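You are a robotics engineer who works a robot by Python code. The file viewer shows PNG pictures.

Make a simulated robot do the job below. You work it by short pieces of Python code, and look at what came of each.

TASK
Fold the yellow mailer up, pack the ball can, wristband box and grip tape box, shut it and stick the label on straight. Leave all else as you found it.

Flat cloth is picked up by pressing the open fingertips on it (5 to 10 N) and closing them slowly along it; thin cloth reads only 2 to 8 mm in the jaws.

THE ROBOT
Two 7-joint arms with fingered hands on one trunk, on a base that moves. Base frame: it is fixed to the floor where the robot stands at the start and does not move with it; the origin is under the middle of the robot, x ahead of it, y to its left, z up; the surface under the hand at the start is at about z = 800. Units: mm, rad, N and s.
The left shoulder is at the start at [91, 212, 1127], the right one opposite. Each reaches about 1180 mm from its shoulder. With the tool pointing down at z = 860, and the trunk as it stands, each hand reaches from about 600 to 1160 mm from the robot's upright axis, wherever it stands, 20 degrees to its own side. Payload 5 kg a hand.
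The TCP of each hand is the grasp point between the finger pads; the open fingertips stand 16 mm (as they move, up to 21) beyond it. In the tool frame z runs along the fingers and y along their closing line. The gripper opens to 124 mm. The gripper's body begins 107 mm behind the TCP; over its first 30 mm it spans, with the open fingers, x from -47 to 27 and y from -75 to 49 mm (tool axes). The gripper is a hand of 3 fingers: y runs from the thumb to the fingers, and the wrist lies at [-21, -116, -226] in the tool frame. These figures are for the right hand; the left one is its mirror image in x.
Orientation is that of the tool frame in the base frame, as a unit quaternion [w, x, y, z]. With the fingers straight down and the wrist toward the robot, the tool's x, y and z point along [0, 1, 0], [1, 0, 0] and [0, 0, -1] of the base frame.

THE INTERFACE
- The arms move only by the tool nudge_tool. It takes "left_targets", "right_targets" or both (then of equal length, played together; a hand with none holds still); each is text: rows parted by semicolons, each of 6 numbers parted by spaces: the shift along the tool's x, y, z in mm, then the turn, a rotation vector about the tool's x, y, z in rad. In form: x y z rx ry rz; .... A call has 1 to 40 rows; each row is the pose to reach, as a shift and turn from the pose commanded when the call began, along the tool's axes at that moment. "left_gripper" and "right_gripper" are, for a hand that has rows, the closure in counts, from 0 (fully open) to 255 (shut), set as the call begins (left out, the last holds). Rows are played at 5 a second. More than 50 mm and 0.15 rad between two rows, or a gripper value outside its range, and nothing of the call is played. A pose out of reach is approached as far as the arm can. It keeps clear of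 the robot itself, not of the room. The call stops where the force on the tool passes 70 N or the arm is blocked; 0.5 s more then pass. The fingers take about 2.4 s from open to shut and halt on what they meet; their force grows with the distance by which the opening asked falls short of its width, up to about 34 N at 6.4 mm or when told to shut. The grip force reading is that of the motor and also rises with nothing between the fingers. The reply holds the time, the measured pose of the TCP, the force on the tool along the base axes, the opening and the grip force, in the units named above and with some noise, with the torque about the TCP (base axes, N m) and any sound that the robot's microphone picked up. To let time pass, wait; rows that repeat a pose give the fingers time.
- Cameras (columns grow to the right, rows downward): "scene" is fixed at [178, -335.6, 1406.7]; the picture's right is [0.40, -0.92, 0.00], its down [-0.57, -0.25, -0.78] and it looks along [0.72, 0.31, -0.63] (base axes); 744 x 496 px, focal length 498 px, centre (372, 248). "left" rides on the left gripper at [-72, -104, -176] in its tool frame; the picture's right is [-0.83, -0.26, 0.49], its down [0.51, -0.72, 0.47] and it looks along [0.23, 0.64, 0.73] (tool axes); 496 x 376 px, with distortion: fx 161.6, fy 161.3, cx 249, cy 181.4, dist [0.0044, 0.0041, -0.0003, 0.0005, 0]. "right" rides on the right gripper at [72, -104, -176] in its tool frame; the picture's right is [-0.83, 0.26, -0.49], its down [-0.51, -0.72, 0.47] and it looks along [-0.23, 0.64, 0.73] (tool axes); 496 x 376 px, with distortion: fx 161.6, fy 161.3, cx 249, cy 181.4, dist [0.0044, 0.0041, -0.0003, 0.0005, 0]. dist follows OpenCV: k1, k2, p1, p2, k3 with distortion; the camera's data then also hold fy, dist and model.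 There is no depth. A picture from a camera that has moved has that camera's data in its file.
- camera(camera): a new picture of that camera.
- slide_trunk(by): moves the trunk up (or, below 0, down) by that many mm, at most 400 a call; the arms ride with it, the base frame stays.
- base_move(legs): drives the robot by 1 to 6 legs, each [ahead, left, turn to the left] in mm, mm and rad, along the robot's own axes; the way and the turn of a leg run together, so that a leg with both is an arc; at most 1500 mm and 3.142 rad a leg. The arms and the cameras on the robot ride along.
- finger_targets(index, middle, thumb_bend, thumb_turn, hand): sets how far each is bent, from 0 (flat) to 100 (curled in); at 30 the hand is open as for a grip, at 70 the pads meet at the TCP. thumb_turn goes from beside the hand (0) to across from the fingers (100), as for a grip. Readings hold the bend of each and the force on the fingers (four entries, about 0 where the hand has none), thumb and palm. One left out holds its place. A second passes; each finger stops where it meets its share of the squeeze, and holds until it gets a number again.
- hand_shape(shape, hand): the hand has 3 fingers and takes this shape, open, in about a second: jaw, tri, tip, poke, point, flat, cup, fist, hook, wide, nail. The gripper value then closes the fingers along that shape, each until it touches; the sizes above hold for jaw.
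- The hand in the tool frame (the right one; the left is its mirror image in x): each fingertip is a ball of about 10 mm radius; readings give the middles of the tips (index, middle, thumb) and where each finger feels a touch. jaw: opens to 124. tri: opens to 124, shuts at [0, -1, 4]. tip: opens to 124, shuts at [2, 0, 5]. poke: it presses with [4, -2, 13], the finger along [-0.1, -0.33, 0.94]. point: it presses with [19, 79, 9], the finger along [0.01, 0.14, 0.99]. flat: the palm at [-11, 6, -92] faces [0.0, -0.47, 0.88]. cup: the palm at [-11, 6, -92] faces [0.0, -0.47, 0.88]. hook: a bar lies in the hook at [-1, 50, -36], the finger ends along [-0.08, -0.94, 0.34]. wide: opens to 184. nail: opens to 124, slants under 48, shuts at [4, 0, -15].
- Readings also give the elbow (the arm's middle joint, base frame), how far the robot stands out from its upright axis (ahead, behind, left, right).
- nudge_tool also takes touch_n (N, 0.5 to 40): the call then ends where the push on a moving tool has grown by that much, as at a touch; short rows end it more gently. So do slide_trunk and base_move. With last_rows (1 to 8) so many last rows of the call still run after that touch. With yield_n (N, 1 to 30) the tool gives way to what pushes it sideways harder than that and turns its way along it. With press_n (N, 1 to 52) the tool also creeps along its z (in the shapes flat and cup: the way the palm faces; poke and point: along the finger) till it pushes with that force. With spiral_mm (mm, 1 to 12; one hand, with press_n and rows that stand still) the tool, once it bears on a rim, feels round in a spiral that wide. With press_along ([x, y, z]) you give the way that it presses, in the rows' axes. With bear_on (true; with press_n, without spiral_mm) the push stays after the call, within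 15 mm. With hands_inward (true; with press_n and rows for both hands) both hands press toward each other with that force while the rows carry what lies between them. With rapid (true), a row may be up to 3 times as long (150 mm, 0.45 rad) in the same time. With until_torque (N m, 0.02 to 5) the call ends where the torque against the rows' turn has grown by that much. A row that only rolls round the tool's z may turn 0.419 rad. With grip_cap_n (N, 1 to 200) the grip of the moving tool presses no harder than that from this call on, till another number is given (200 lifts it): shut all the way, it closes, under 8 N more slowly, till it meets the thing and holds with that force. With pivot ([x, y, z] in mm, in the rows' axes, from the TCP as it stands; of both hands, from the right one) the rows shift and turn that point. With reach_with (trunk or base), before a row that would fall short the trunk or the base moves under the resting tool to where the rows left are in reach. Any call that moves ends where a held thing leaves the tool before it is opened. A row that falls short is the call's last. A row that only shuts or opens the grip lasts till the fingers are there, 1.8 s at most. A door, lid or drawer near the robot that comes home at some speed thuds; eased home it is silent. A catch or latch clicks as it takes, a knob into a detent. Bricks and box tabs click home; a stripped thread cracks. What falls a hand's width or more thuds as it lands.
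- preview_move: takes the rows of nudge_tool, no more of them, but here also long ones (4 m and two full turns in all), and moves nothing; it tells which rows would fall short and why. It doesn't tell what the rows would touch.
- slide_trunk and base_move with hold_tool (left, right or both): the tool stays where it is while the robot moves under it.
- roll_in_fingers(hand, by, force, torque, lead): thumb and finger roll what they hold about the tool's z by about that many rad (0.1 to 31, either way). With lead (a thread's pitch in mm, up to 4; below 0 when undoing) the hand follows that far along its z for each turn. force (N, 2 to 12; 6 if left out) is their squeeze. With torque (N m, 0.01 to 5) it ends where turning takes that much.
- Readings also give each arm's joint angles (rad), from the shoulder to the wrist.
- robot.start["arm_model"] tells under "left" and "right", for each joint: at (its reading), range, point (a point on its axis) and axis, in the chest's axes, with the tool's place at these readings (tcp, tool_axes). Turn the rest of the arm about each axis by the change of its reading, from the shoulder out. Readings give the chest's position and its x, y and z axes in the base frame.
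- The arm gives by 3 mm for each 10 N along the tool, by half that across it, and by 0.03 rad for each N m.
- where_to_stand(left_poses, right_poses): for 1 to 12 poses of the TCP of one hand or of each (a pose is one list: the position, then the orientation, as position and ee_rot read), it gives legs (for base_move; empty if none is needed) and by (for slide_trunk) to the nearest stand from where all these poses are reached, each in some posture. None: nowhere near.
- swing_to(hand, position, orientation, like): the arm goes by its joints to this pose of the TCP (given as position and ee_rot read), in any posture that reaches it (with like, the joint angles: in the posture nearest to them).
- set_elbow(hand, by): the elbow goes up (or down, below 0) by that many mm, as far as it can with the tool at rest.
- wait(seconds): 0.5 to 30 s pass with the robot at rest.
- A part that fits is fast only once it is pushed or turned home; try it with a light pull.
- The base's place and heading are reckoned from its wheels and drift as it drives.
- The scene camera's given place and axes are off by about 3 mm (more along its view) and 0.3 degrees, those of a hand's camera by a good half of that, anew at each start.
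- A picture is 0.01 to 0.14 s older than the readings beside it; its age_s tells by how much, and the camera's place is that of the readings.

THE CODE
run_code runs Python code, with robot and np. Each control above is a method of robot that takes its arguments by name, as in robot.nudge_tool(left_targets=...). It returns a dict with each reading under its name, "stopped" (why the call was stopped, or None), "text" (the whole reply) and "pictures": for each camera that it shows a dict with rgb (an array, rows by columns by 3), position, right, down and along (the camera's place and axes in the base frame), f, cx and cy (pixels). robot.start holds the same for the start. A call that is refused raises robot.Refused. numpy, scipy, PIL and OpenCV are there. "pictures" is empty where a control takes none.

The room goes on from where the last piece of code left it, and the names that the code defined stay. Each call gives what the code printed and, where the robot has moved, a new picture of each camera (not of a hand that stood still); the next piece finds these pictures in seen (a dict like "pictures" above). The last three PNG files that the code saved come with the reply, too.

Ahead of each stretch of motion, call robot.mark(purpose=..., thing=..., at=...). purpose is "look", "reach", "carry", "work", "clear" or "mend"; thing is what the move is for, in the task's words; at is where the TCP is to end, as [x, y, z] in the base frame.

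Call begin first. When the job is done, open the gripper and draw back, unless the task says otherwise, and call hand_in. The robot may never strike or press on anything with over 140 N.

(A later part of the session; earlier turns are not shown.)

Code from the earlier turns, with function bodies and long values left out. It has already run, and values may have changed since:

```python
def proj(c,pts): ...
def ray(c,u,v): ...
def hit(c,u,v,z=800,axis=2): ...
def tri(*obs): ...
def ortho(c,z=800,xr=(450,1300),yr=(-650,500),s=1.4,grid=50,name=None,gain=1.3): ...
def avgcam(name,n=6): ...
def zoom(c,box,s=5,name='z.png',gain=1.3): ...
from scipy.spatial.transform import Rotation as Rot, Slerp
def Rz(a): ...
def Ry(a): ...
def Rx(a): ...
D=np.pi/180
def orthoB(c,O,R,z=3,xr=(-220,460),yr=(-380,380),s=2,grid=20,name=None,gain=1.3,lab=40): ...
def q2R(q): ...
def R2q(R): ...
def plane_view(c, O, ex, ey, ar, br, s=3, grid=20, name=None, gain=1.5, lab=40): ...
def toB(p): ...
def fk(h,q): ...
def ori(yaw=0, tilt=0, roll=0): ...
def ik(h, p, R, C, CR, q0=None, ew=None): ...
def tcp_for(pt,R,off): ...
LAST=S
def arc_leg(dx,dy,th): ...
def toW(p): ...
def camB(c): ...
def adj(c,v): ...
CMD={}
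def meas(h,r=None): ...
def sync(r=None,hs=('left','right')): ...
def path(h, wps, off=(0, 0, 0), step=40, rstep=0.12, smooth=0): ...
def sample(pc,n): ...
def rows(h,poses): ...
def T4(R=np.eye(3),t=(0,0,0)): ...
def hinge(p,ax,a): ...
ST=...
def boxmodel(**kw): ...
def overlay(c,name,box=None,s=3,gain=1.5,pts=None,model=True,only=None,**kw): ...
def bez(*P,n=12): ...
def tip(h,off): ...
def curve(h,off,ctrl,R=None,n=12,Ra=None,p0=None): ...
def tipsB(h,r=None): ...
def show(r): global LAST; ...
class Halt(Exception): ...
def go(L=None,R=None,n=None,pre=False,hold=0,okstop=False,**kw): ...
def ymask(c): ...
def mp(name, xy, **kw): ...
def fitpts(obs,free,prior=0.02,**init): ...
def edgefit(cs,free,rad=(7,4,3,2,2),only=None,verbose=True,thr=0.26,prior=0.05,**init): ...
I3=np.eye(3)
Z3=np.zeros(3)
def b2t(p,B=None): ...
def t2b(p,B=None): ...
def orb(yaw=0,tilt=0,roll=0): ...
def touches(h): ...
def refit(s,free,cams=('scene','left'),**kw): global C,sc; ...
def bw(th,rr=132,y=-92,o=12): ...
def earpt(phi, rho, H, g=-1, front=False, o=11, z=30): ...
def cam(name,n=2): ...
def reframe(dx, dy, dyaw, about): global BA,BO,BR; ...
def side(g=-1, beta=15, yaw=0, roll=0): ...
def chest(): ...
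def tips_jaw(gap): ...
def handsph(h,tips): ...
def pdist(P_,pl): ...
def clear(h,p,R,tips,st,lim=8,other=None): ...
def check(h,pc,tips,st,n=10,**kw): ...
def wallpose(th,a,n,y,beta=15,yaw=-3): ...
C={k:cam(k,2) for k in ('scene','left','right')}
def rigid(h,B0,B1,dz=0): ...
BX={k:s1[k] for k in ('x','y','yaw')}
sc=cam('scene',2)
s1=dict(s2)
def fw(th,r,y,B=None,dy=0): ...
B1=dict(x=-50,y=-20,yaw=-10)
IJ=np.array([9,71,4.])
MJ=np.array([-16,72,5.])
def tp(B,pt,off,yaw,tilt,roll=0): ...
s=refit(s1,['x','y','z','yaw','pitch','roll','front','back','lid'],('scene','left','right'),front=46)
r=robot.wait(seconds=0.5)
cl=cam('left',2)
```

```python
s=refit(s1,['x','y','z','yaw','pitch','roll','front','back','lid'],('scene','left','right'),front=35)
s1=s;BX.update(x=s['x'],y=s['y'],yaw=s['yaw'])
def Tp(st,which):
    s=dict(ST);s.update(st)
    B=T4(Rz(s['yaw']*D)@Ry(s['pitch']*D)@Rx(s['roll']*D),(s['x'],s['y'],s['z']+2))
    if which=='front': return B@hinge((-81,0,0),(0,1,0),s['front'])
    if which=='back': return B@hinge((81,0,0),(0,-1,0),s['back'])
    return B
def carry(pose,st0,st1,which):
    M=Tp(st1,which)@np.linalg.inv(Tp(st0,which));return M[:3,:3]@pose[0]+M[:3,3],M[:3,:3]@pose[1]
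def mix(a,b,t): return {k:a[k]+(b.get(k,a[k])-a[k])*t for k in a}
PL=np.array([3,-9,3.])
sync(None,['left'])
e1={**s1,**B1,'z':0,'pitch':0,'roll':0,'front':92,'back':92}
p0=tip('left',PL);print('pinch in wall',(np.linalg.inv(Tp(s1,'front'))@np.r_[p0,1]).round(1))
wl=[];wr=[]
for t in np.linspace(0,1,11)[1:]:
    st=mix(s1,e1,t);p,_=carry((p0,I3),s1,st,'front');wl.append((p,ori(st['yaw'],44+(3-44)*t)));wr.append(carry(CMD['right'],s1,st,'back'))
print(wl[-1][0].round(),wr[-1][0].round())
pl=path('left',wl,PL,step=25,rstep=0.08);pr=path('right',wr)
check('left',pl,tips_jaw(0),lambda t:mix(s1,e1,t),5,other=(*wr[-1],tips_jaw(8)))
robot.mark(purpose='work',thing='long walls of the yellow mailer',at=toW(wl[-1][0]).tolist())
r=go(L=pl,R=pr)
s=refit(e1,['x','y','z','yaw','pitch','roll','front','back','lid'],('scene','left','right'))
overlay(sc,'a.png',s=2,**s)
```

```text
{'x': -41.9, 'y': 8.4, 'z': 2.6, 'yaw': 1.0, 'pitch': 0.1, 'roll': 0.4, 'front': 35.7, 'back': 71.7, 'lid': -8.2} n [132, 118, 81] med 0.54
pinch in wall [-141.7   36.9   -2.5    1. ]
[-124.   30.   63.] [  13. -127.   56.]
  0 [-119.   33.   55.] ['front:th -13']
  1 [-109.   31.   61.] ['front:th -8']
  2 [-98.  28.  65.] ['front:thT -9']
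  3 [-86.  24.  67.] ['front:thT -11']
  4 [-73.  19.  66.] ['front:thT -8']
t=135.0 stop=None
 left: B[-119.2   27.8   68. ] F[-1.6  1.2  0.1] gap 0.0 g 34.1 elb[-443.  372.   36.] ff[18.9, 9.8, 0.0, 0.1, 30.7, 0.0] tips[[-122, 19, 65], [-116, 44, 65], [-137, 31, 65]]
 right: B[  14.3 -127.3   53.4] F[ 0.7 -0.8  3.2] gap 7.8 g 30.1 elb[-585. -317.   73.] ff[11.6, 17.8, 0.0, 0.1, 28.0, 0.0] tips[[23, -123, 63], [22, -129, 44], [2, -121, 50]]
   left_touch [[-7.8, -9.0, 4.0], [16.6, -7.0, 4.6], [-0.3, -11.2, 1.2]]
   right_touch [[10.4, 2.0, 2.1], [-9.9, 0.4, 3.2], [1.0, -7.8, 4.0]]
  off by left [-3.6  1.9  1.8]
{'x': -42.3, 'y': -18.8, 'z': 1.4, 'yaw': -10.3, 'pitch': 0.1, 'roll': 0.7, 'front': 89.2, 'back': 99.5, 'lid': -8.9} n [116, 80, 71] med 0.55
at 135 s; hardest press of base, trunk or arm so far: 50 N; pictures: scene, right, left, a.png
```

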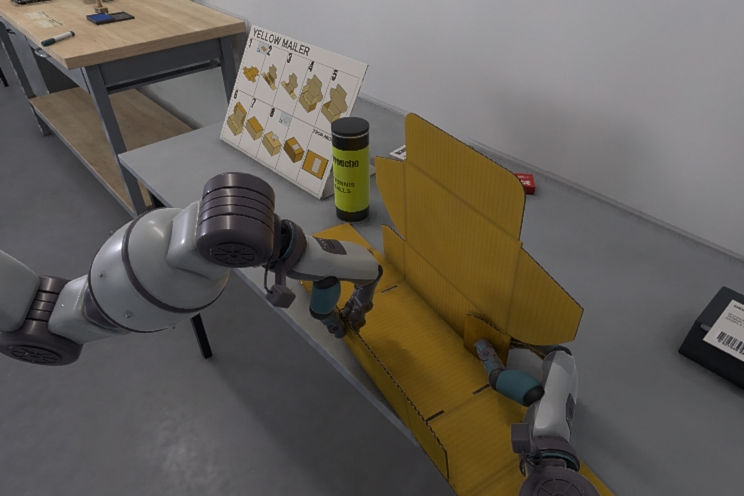

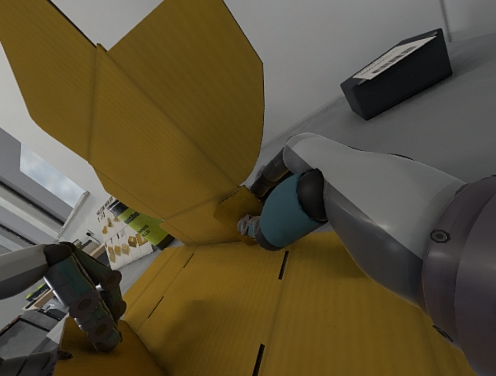

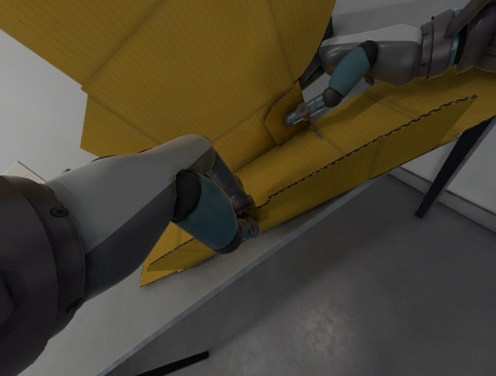

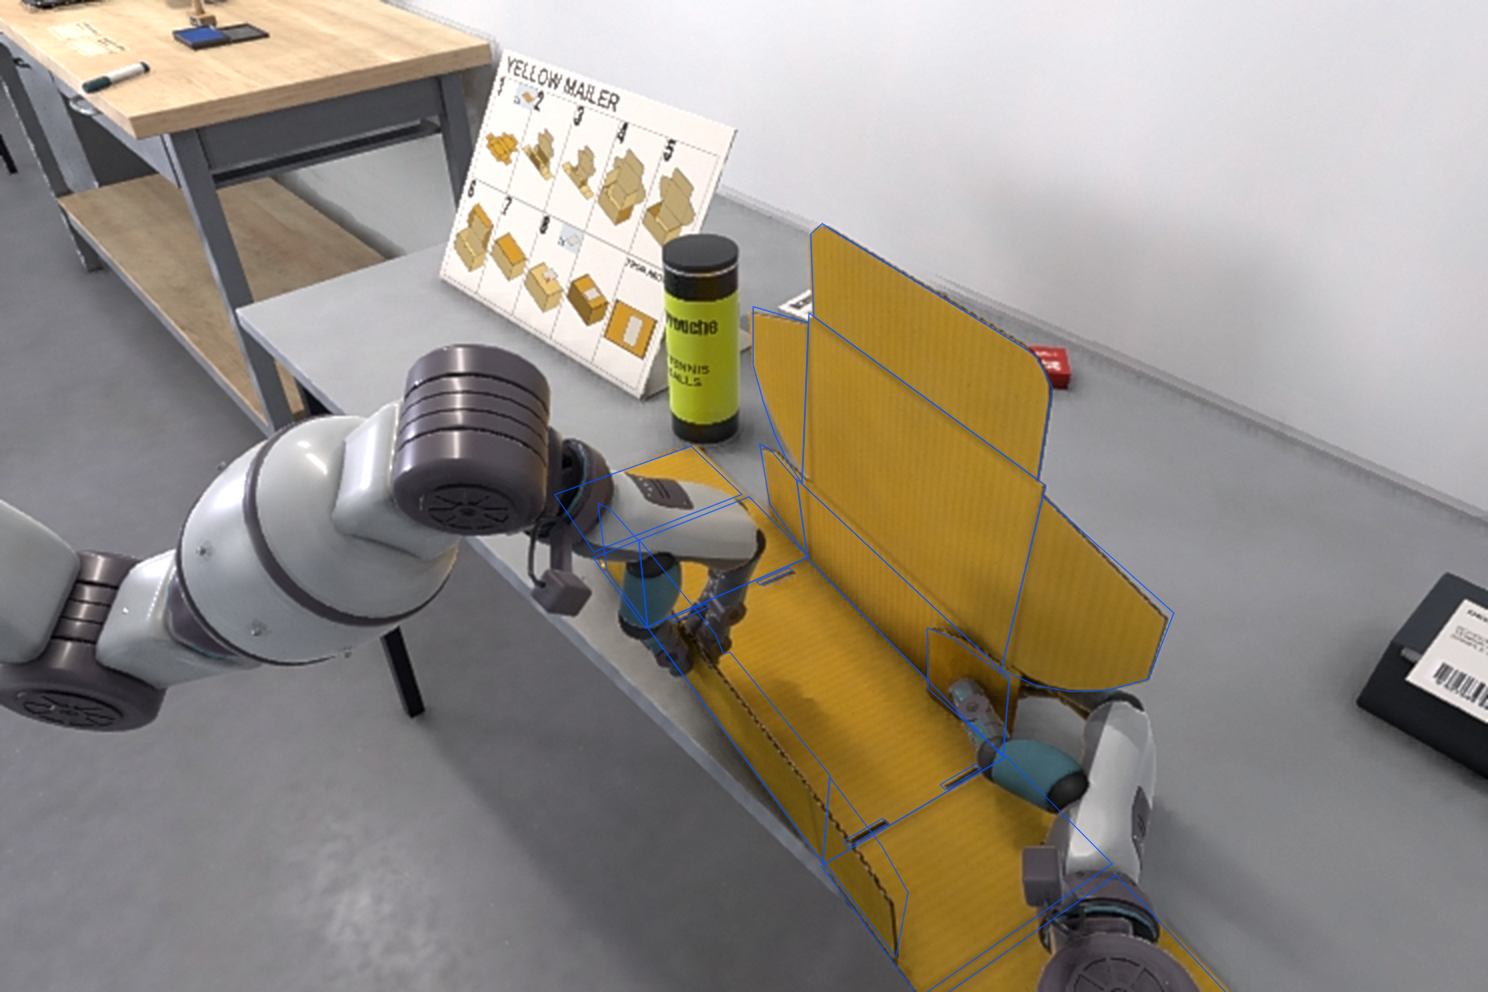

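```python
cs=[C['scene'],C['left'],C['right']]
s=edgefit(cs,['x','y','z','yaw','pitch','roll','front','back','lid','eFR','eFL','dR'],rad=(9,7,4,3,2,2),prior=0.05,**{**s,'front':79})
overlay(C['scene'],'a.png',box=(250,180,650,496),s=3,**s);overlay(C['left'],'b.png',s=2,**s);overlay(C['right'],'c.png',s=2,**s)
```

```text
{'x': -41.7, 'y': -18.5, 'z': 0.7, 'yaw': -10.2, 'pitch': -0.3, 'roll': 0.7, 'front': 82.1, 'back': 98.5, 'lid': -7.7, 'eFR': -2.8, 'eFL': -0.4, 'dR': -9.2} n [129, 79, 73] med 0.48
at 135 s; hardest press of base, trunk or arm so far: 50 N; pictures: a.png, b.png, c.png
```

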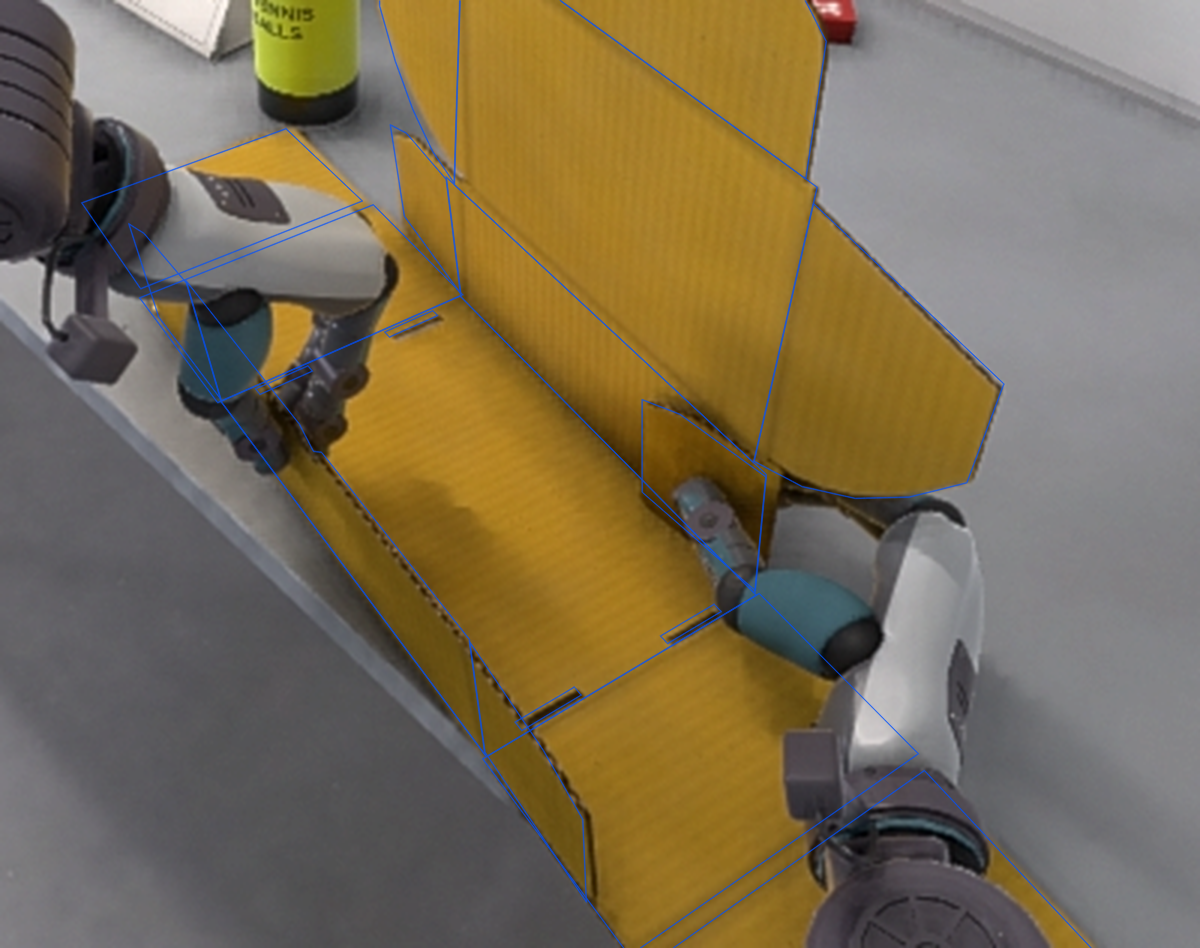

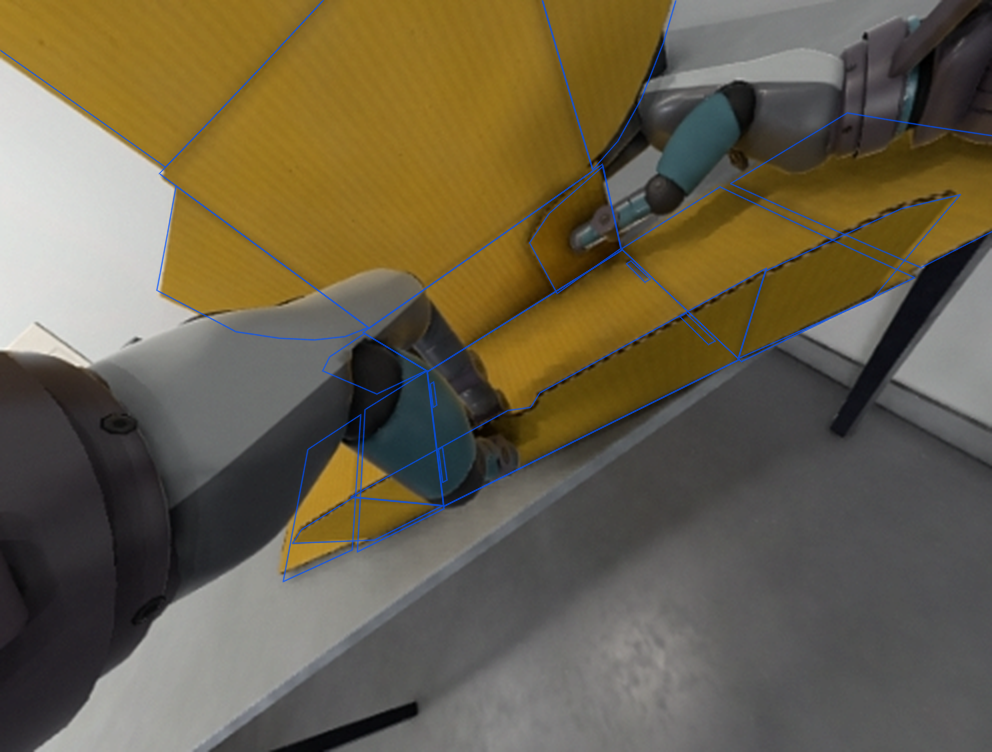

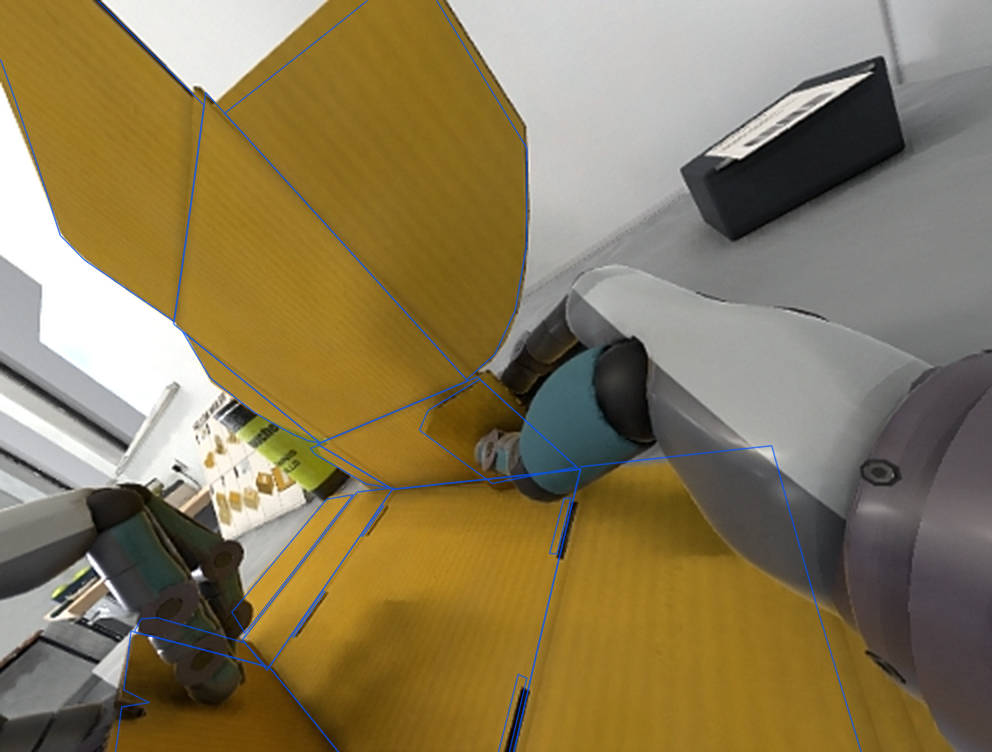

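```python
s1=s;BX.update(x=s['x'],y=s['y'],yaw=s['yaw'])
p,R=CMD['left'];ex=Rz(BX['yaw']*D)@[1,0,0]
pe=p+ex*8+[0,0,-2]
robot.mark(purpose='work',thing='front wall of the yellow mailer',at=toW(pe).tolist())
r=go(L=path('left',[(pe,R)]),n=3,hold=2,press_n=12,bear_on=True)
s=refit(s1,['x','y','z','yaw','pitch','roll','front','back','lid'],('scene','left','right'),front=90)
overlay(C['left'],'b.png',s=2,**s)
```

```text
t=136.5 stop=None
 left: B[-109.2   26.6   65.3] F[-2.9  3.4 12.2] gap 0.0 g 34.2 elb[-439.  371.   33.] ff[20.8, 9.8, 0.1, 0.0, 34.1, 0.0] tips[[-112, 18, 63], [-107, 43, 64], [-127, 30, 62]]
 right: B[  15.  -128.1   56. ] F[ 1.9 -2.1  3.2] gap 7.3 g 30.6 elb[-585. -317.   73.] ff[12.3, 14.7, 0.0, 0.0, 24.5, 0.0] tips[[23, -124, 65], [24, -131, 41], [2, -124, 53]]
   left_mean force [-1.89, 5.26, 13.02]
   left_still pressing with 12
   left_touch [[-8.3, -7.9, 3.6], [17.3, -8.1, 2.1], [-0.7, -11.1, 1.6]]
   right_mean force [0.79, -1.92, 2.62]
   right_touch [[9.4, 2.0, 3.2], [-17.2, 0.0, 3.2], [-0.7, -5.9, 2.7]]
{'x': -41.3, 'y': -18.6, 'z': -0.5, 'yaw': -10.1, 'pitch': -1.7, 'roll': 0.9, 'front': 88.9, 'back': 97.7, 'lid': -7.9} n [125, 78, 81] med 0.42
at 136 s; hardest press of base, trunk or arm so far: 50 N; pictures: scene, left, b.png
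```

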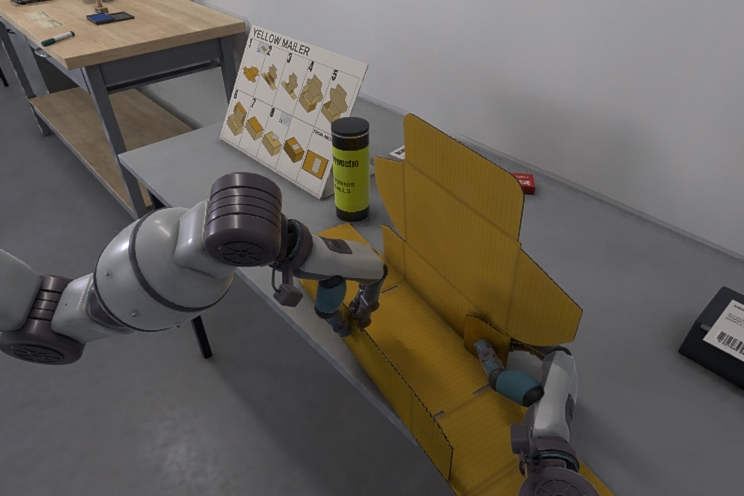

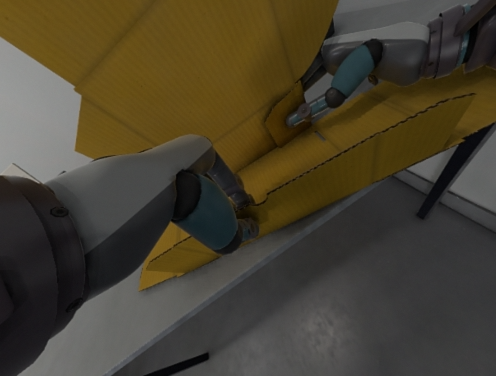

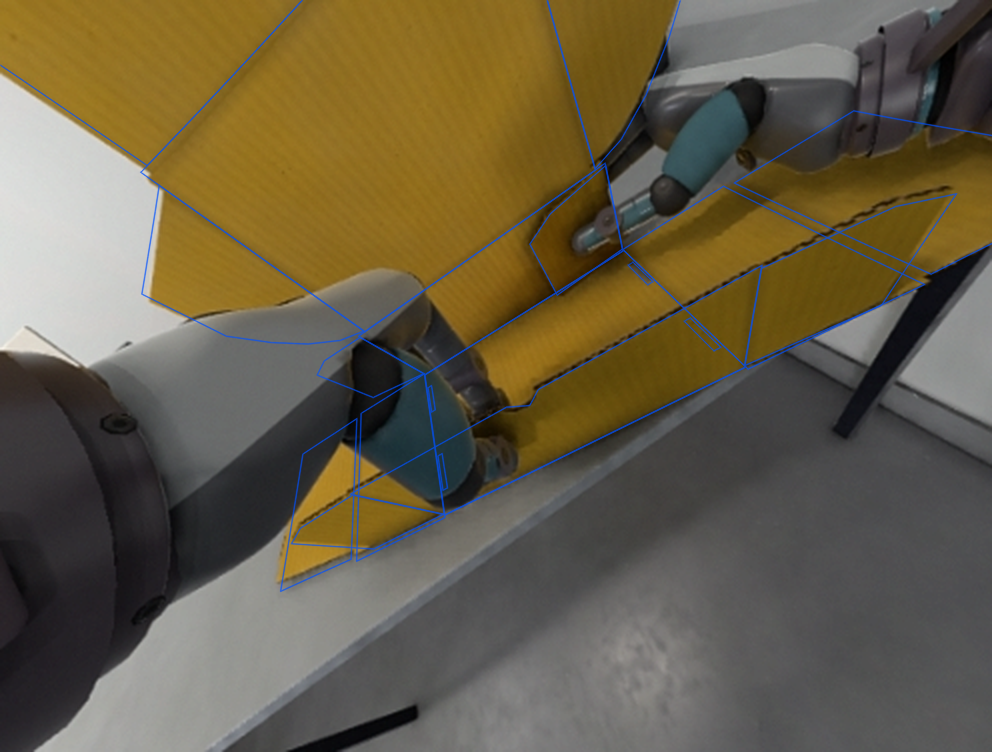

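```python
s1={**s,'pitch':0,'roll':0,'z':0,'front':90,'eFR':0};BX.update(x=s['x'],y=s['y'],yaw=s['yaw'])
sync(None,['right'])
p,R=CMD['right'];print(t2b(p).round(), (Rz(-BX['yaw']*D)@R).round(2))
def LH(): return (*meas('left'),np.array(LAST['left_fingertips']))
FJ=np.array([-3.5,71.5,4.5])
R1=side(-1,18,0,-3);R2=Rot.from_rotvec(Rot.from_matrix(orb(42,5)@R1.T).as_rotvec()*0.3).as_matrix()@R1
w1=[(b2t((62,-108,58)),R),(b2t((42,-135,62)),R1),(b2t((32,-175,72)),R1)]
pl1=path('right',w1,step=14)
sA={**s1,'back':88,'eBR':125}
check('right',pl1,lambda t:tips_jaw(8+85*t),sA,8,other=LH())
sv=CMD['right'];CMD['right']=w1[-1]
R3=orb(42,5)
pe=b2t((-103,-178,76))-R3@FJ
w2=curve('right',Z3,[b2t((15,-250,95)),b2t((-120,-300,130)),pe+[-25,-15,15],pe],R3,n=14)
pl2=path('right',w2);print('phase2',pl2[1][-1])
check('right',pl2,lambda t:tips_jaw(min(124,93+100*t)),{**s1,'back':78,'eBR':110},16,other=LH(),lim=12)
CMD['right']=sv
print(go(R=path('right',w1+w2),pre=True))
```

```text
[ 75. -98.  56.] [[-0.18  0.98  0.04]
 [ 0.27  0.01  0.96]
 [ 0.95  0.18 -0.26]]
  0 [  66. -105.   57.] ['back:midT -11', 'eBR:thT -9', 'dR:idxK 4']
  1 [  58. -113.   59.] ['back:idx -12', 'eBR:idx -12', 'dR:idxK 3']
  2 [  51. -123.   60.] ['back:idx -8', 'eBR:idx -8', 'dR:idxK 6']
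  3 [  44. -132.   62.] ['back:midT -6', 'eBR:idxT -11']
  4 [  40. -142.   64.] ['back:idxT -5', 'eBR:idxT -5']
  5 [  37. -153.   67.] ['back:idxT 4', 'eBR:idxT 4']
phase2 11.536213480972206
  12 [-140. -254.   97.] ['eFR:idxT 11']
  13 [-153. -247.   92.] ['eFR:midT 6']
  14 [-161. -236.   84.] ['eFR:midT 3']
  15 [-159. -223.   74.] ['eFR:mid -3']
15 every row is in reach
True
at 136 s; hardest press of base, trunk or arm so far: 50 N; pictures: scene
```

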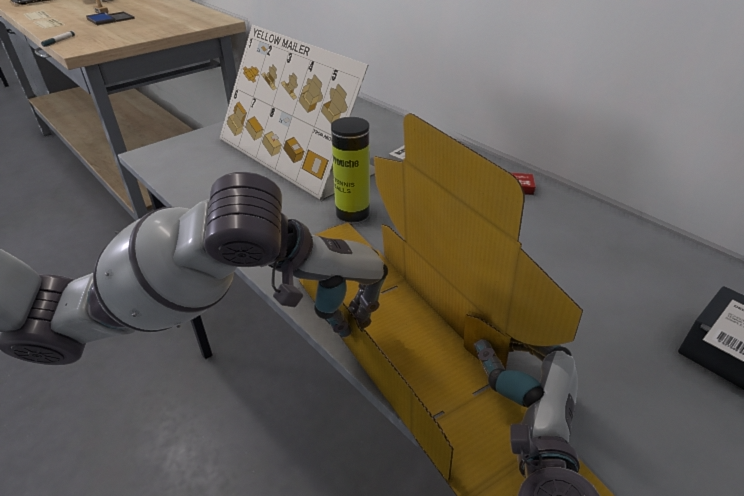

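```python
w1=[(b2t((66,-110,57)),R),(b2t((53,-137,60)),R1),(b2t((42,-174,68)),R1)]
robot.mark(purpose='clear',thing='right back ear of the yellow mailer',at=toW(w1[-1][0]).tolist())
r=go(R=path('right',w1),n=7,right_gripper=0)
R3=orb(42,10)
pe=b2t((-112,-182,78))-R3@FJ
w2=curve('right',Z3,[b2t((20,-250,90)),b2t((-120,-310,125)),pe+[-25,-20,12],pe],R3,n=14)
pl2=path('right',w2,step=45,rstep=0.14)
check('right',pl2,tips_jaw(120),{**s1,'back':78,'eBR':110},16,other=LH(),lim=8)
s=refit(s1,['x','y','yaw','front','back','lid','eBR'],('scene','left','right'),back=82,eBR=115)
overlay(C['scene'],'a.png',box=(250,100,650,496),s=3,**s)
```

```text
t=138.4 stop=None
 left: B[-110.8   25.    64.4] F[-4.  -0.1 11.5] gap 0.0 g 33.7 elb[-437.  371.   37.] ff[17.6, 13.7, 0.1, 0.0, 33.7, 0.0] tips[[-115, 16, 61], [-108, 41, 61], [-130, 30, 62]]
 right: B[ -33.4 -196.9   66. ] F[ 0.1 -0.2  0.2] gap 83.9 g 0.1 elb[-629. -384.  116.] ff[0.1, 0.0, 0.0, 0.0, 0.0, 0.0] tips[[21, -199, 75], [18, -206, 53], [-84, -185, 62]]
   left_still pressing with 12
   left_touch [[-7.9, -9.1, 2.9], [18.2, -6.4, 3.0], [0.2, -10.9, 2.3]]
  off by right [-3.   0.3 -2. ]
{'x': -38.9, 'y': -7.4, 'yaw': -15.1, 'front': 93.3, 'back': 89.6, 'lid': -22.8, 'eBR': 113.1} n [59, 51, 55] med 0.46
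at 139 s; hardest press of base, trunk or arm so far: 50 N; pictures: scene, right, a.png
```

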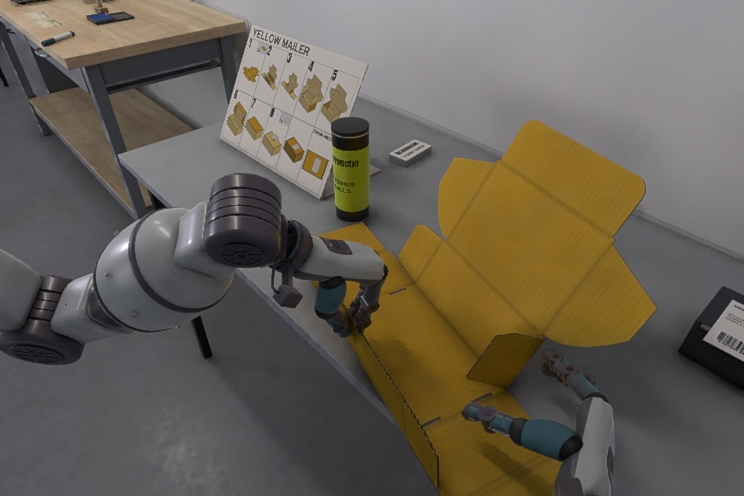

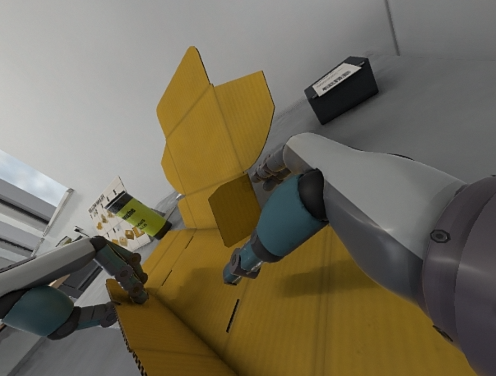

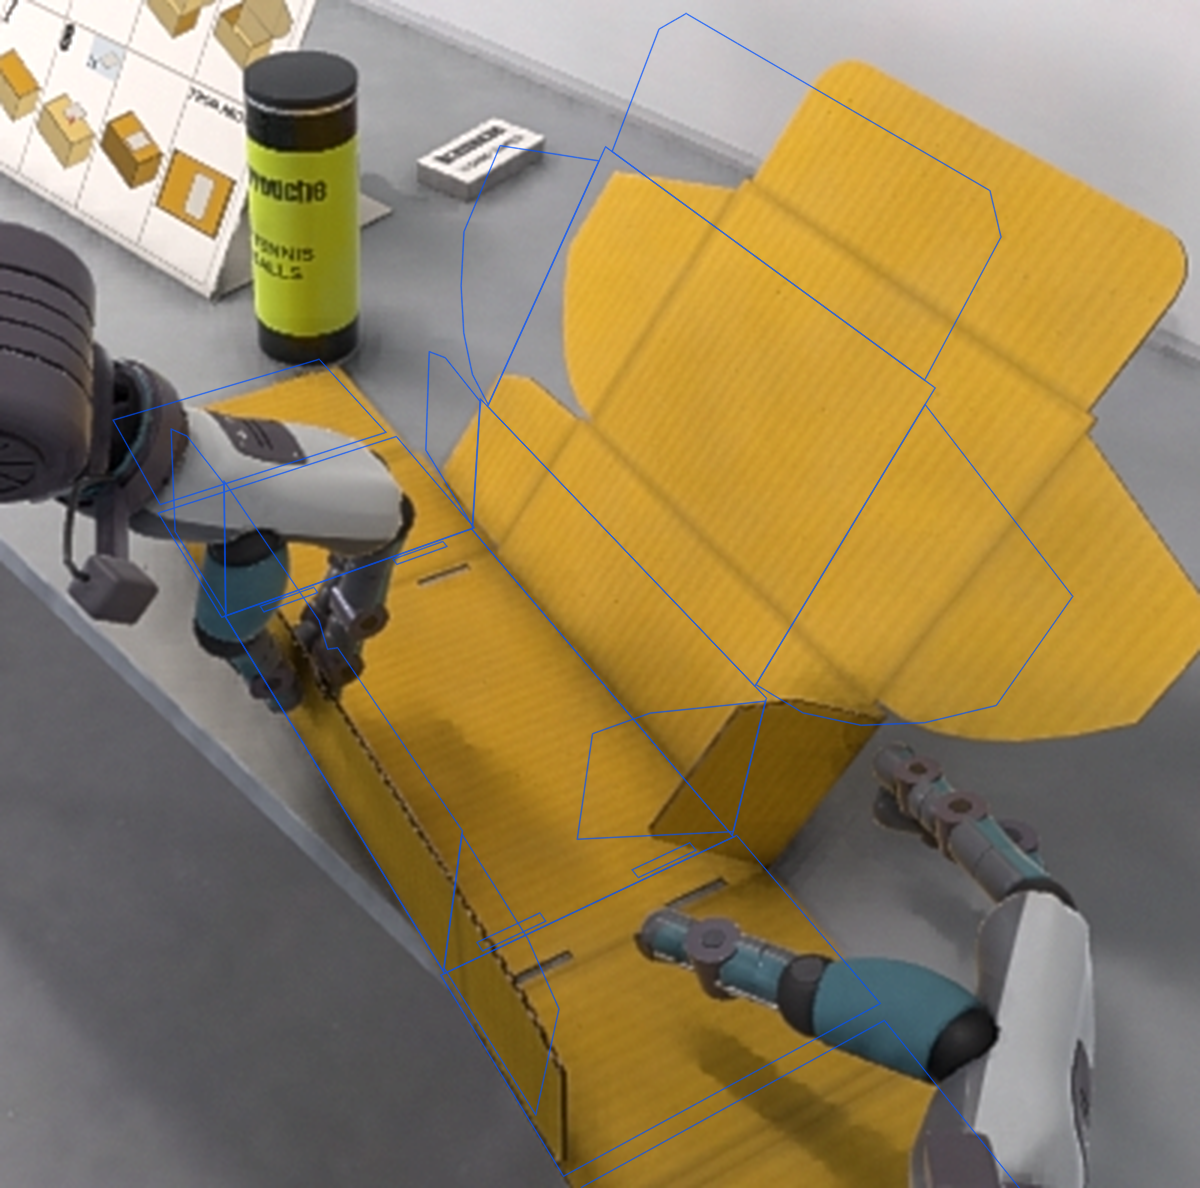

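```python
cs=[C['scene'],C['left'],C['right']]
s=edgefit(cs,['x','y','z','yaw','pitch','roll','front','back','lid','tuck','eFR','eBR','eBL','dR','dL'],rad=(12,9,7,4,3,2,2),prior=0.05,**{**s1,'back':58,'yaw':-13,'eBR':110,'y':-22})
overlay(C['scene'],'a.png',box=(250,100,700,496),s=3,**s);overlay(C['left'],'b.png',s=2,**s);overlay(C['right'],'c.png',s=2,**s)
```

```text
{'x': -44.9, 'y': -27.9, 'z': 2.8, 'yaw': -15.4, 'pitch': -0.4, 'roll': 0.3, 'front': 86.8, 'back': 52.6, 'lid': 5.7, 'tuck': 2.1, 'eFR': -2.6, 'eBR': -256.7, 'eBL': -5.0, 'dR': -4.8, 'dL': -0.5} n [145, 113, 115] med 0.49
at 139 s; hardest press of base, trunk or arm so far: 50 N; pictures: a.png, b.png, c.png
```

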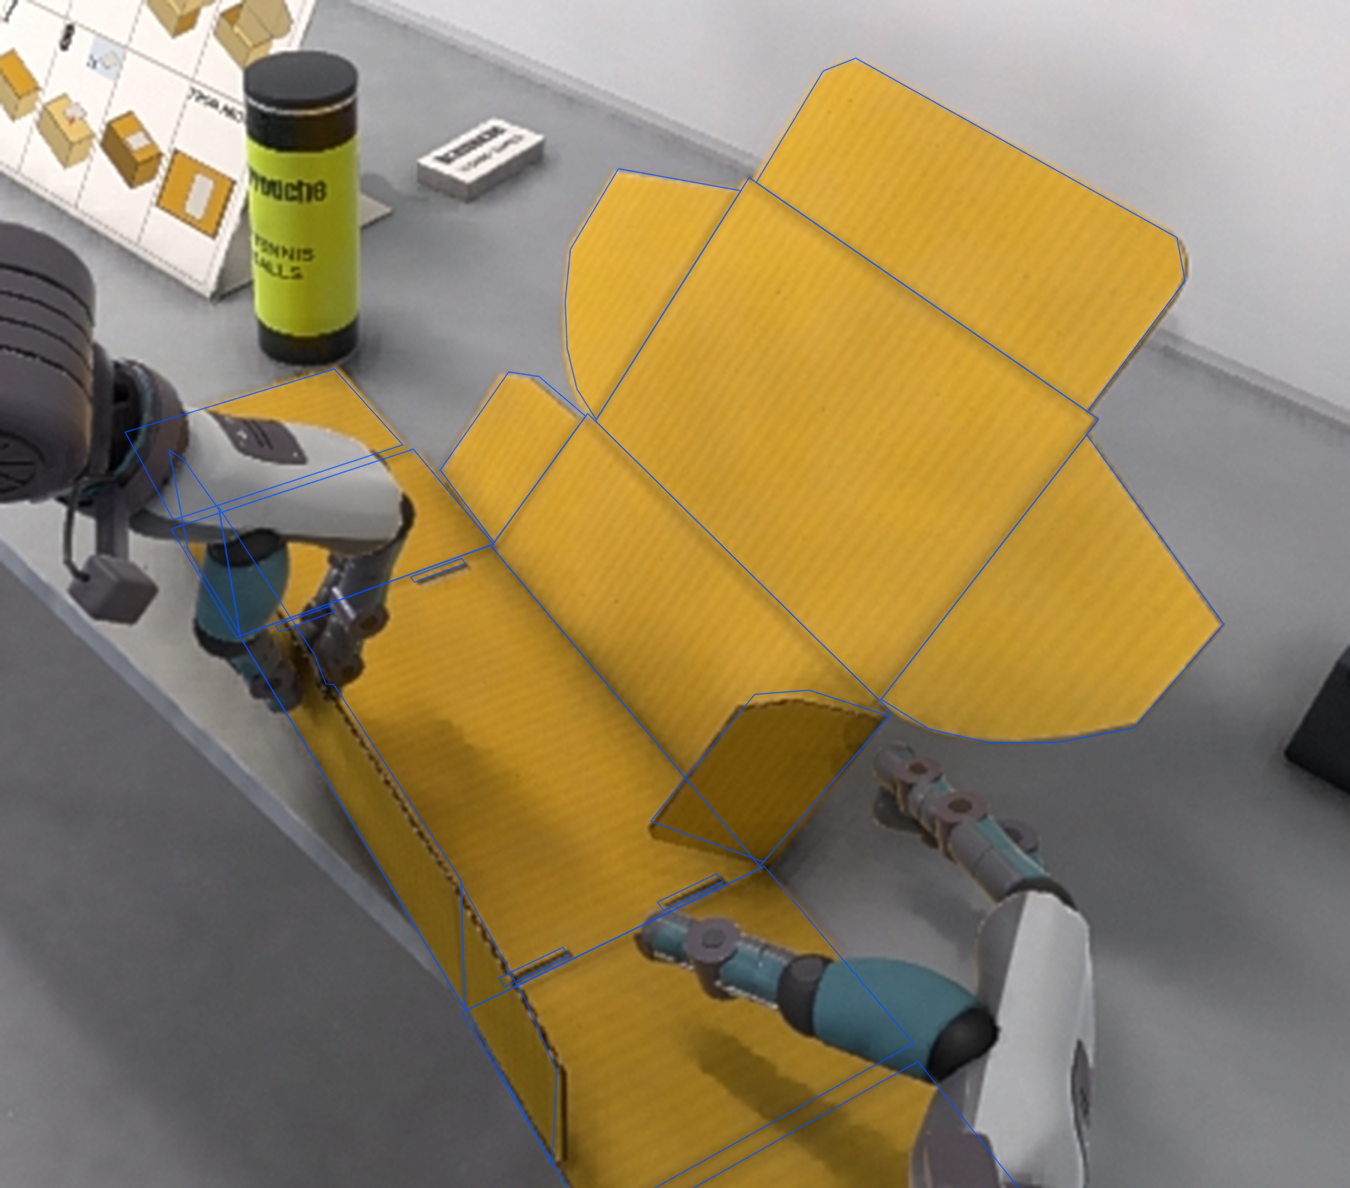

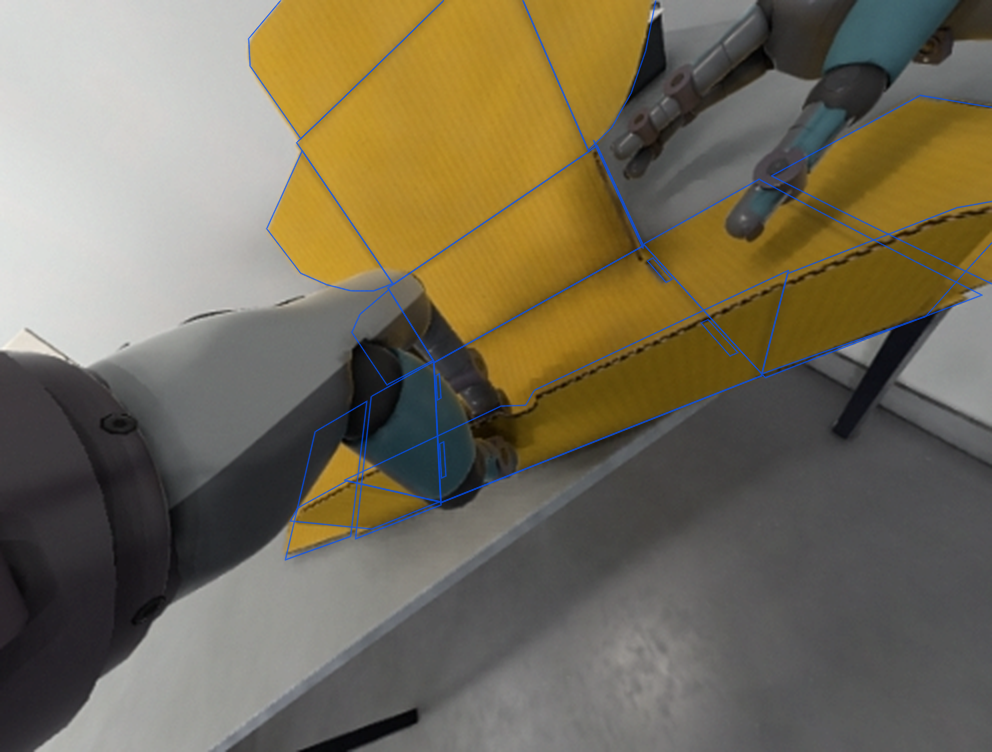

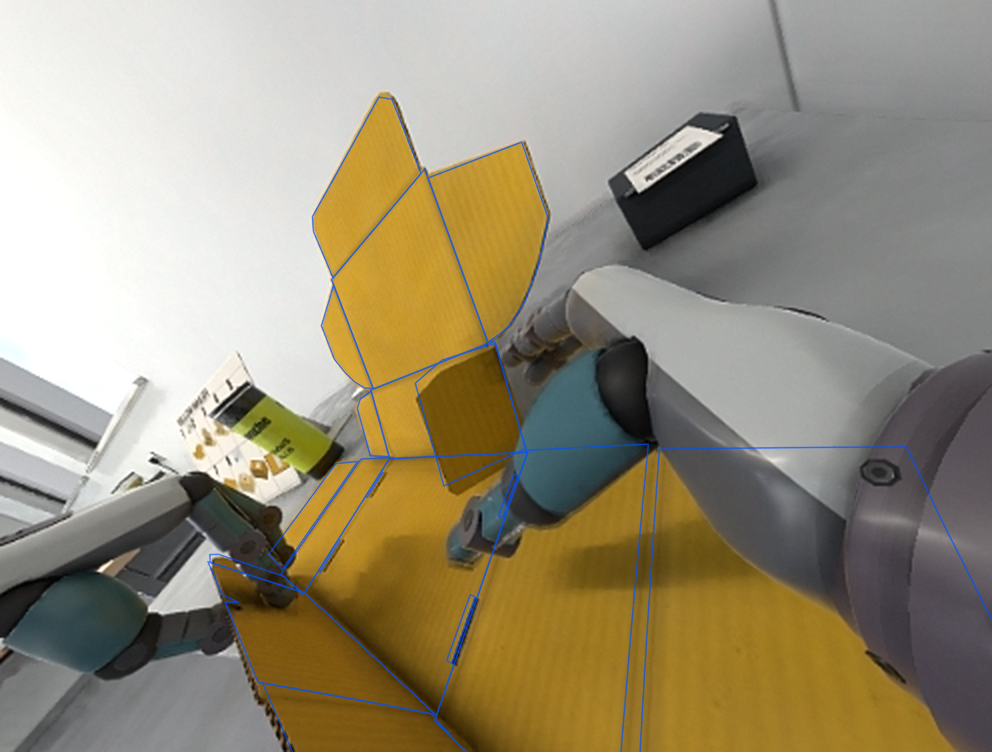

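```python
s['eBR']=103.3
s=edgefit(cs,['x','y','yaw','front','back','lid','eBR'],rad=(4,3,2,2),prior=0.05,**{**s,'z':0.5,'pitch':0,'roll':0})
s1=s;BX.update(x=s['x'],y=s['y'],yaw=s['yaw'])
r=robot.wait(seconds=0.5) if False else LAST
sync(None,['right']);print(t2b(tip('right',IJ)).round(),t2b(tip('right',MJ)).round())
Rb=side(-1,12,0,5)
def bwp(th,y,a=76,o=12): return b2t(bw(th,a,y,o))
w=[(bwp(52,-143,74,18),Rb),(bwp(52,-108,74,15),Rb),(bwp(64,-106),Rb),(bwp(76,-106),Rb),(bwp(86,-106),Rb)]
pl=path('right',w,IJ,step=16)
for (p_,R_),th in zip(w,(52,52,64,76,86)):
    print(t2b(p_).round(),clear('right',p_-R_@IJ,R_,tips_jaw(124),{**s1,'back':th},lim=12,other=LH()))
go(R=pl,pre=True)
```

```text
{'x': -44.0, 'y': -28.3, 'yaw': -15.5, 'front': 85.5, 'back': 54.5, 'lid': 4.4, 'eBR': 102.8} n [142, 110, 115] med 0.51
[ 125. -146.   77.] [ 128. -153.   53.]
[ 141. -143.   48.] []
[ 138. -108.   50.] ['back:idx -0', 'eBR:idx -0', 'dR:idxK 9']
[ 125. -106.   64.] ['back:idx -3', 'lid:idx 9', 'eBR:idx -3', 'dR:idxK 4']
[ 111. -106.   72.] ['back:idx -2', 'lid:idx 10', 'eBR:idx -2', 'dR:idxK 4']
[  98. -106.   76.] ['back:idx -1', 'lid:idx 10', 'eBR:idx -1', 'dR:idxK 4']
8 every row is in reach
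at 139 s; hardest press of base, trunk or arm so far: 50 N; pictures: scene
```

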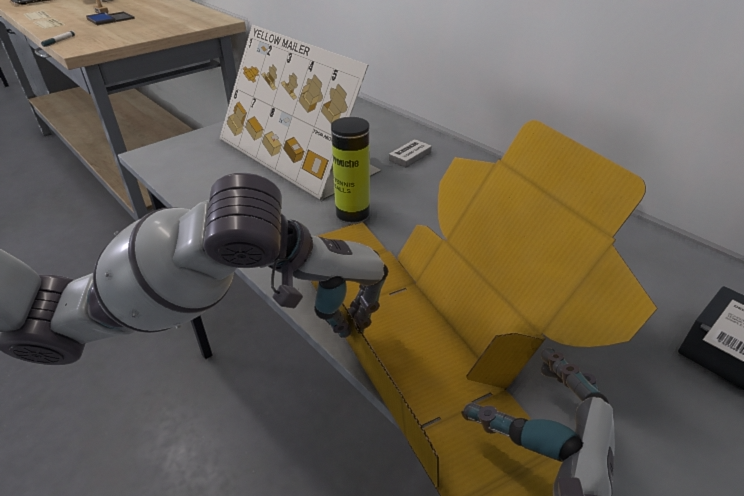

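```python
w=[(bwp(52,-143,74,18),Rb),(bwp(52,-110,74,16),Rb),(bwp(64,-108,74),Rb),(bwp(76,-108,74),Rb),(bwp(86,-108,74),Rb)]
robot.mark(purpose='mend',thing='back wall of the yellow mailer',at=toW(w[-1][0]-Rb@IJ).tolist())
r=go(R=path('right',w,IJ,step=14))
r=go(R=path('right',[(bwp(80,-109,74),Rb),(bwp(70,-114,74),Rb)],IJ),n=8)
s=refit(s1,['x','y','yaw','front','back','lid','eBR'],('scene','left','right'),back=75,lid=0)
overlay(C['scene'],'a.png',box=(250,100,700,496),s=3,**s)
```

```text
t=141.2 stop=None
 left: B[-110.8   25.    64.7] F[-3.1  0.6 12. ] gap 0.0 g 33.9 elb[-437.  371.   33.] ff[21.3, 10.2, 0.0, 0.0, 33.8, 0.0] tips[[-116, 17, 61], [-108, 41, 61], [-130, 30, 62]]
 right: B[ -47.6 -144.3   73.2] F[ 1.6 -1.1 -0.2] gap 123.0 g 0.1 elb[-656. -388.  121.] ff[0.9, 0.0, 0.1, 0.1, 0.0, 0.1] tips[[22, -159, 75], [20, -162, 50], [-118, -122, 79]]
   left_still pressing with 12
   left_touch [[-7.4, -9.2, 2.6], [15.8, -6.3, 4.0], [-0.1, -11.9, 1.5]]
   right_touch [[9.7, 51.2, -15.2], None, None]
t=143.4 stop=None
 left: B[-110.8   25.    64.6] F[-3.9  1.2 11.8] gap 0.0 g 33.8 elb[-438.  372.   36.] ff[22.2, 9.2, 0.0, 0.0, 33.5, 0.1] tips[[-116, 17, 61], [-108, 40, 62], [-130, 30, 62]]
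 right: B[ -29.7 -154.7   64.3] F[ 0.   0.2 -1. ] gap 121.7 g 0.1 elb[-637. -382.  118.] ff[0.3, 0.0, 0.0, 0.0, 0.1, 0.0] tips[[41, -168, 66], [38, -172, 41], [-100, -133, 70]]
   left_still pressing with 12
   left_touch [[-6.9, -9.0, 2.0], [17.0, -7.9, 3.9], [0.3, -12.0, 1.9]]
{'x': -45.3, 'y': -30.9, 'yaw': -15.2, 'front': 85.3, 'back': 68.6, 'lid': 2.6, 'eBR': 106.7} n [132, 81, 120] med 0.49
at 143 s; hardest press of base, trunk or arm so far: 50 N; pictures: scene, right, a.png
```

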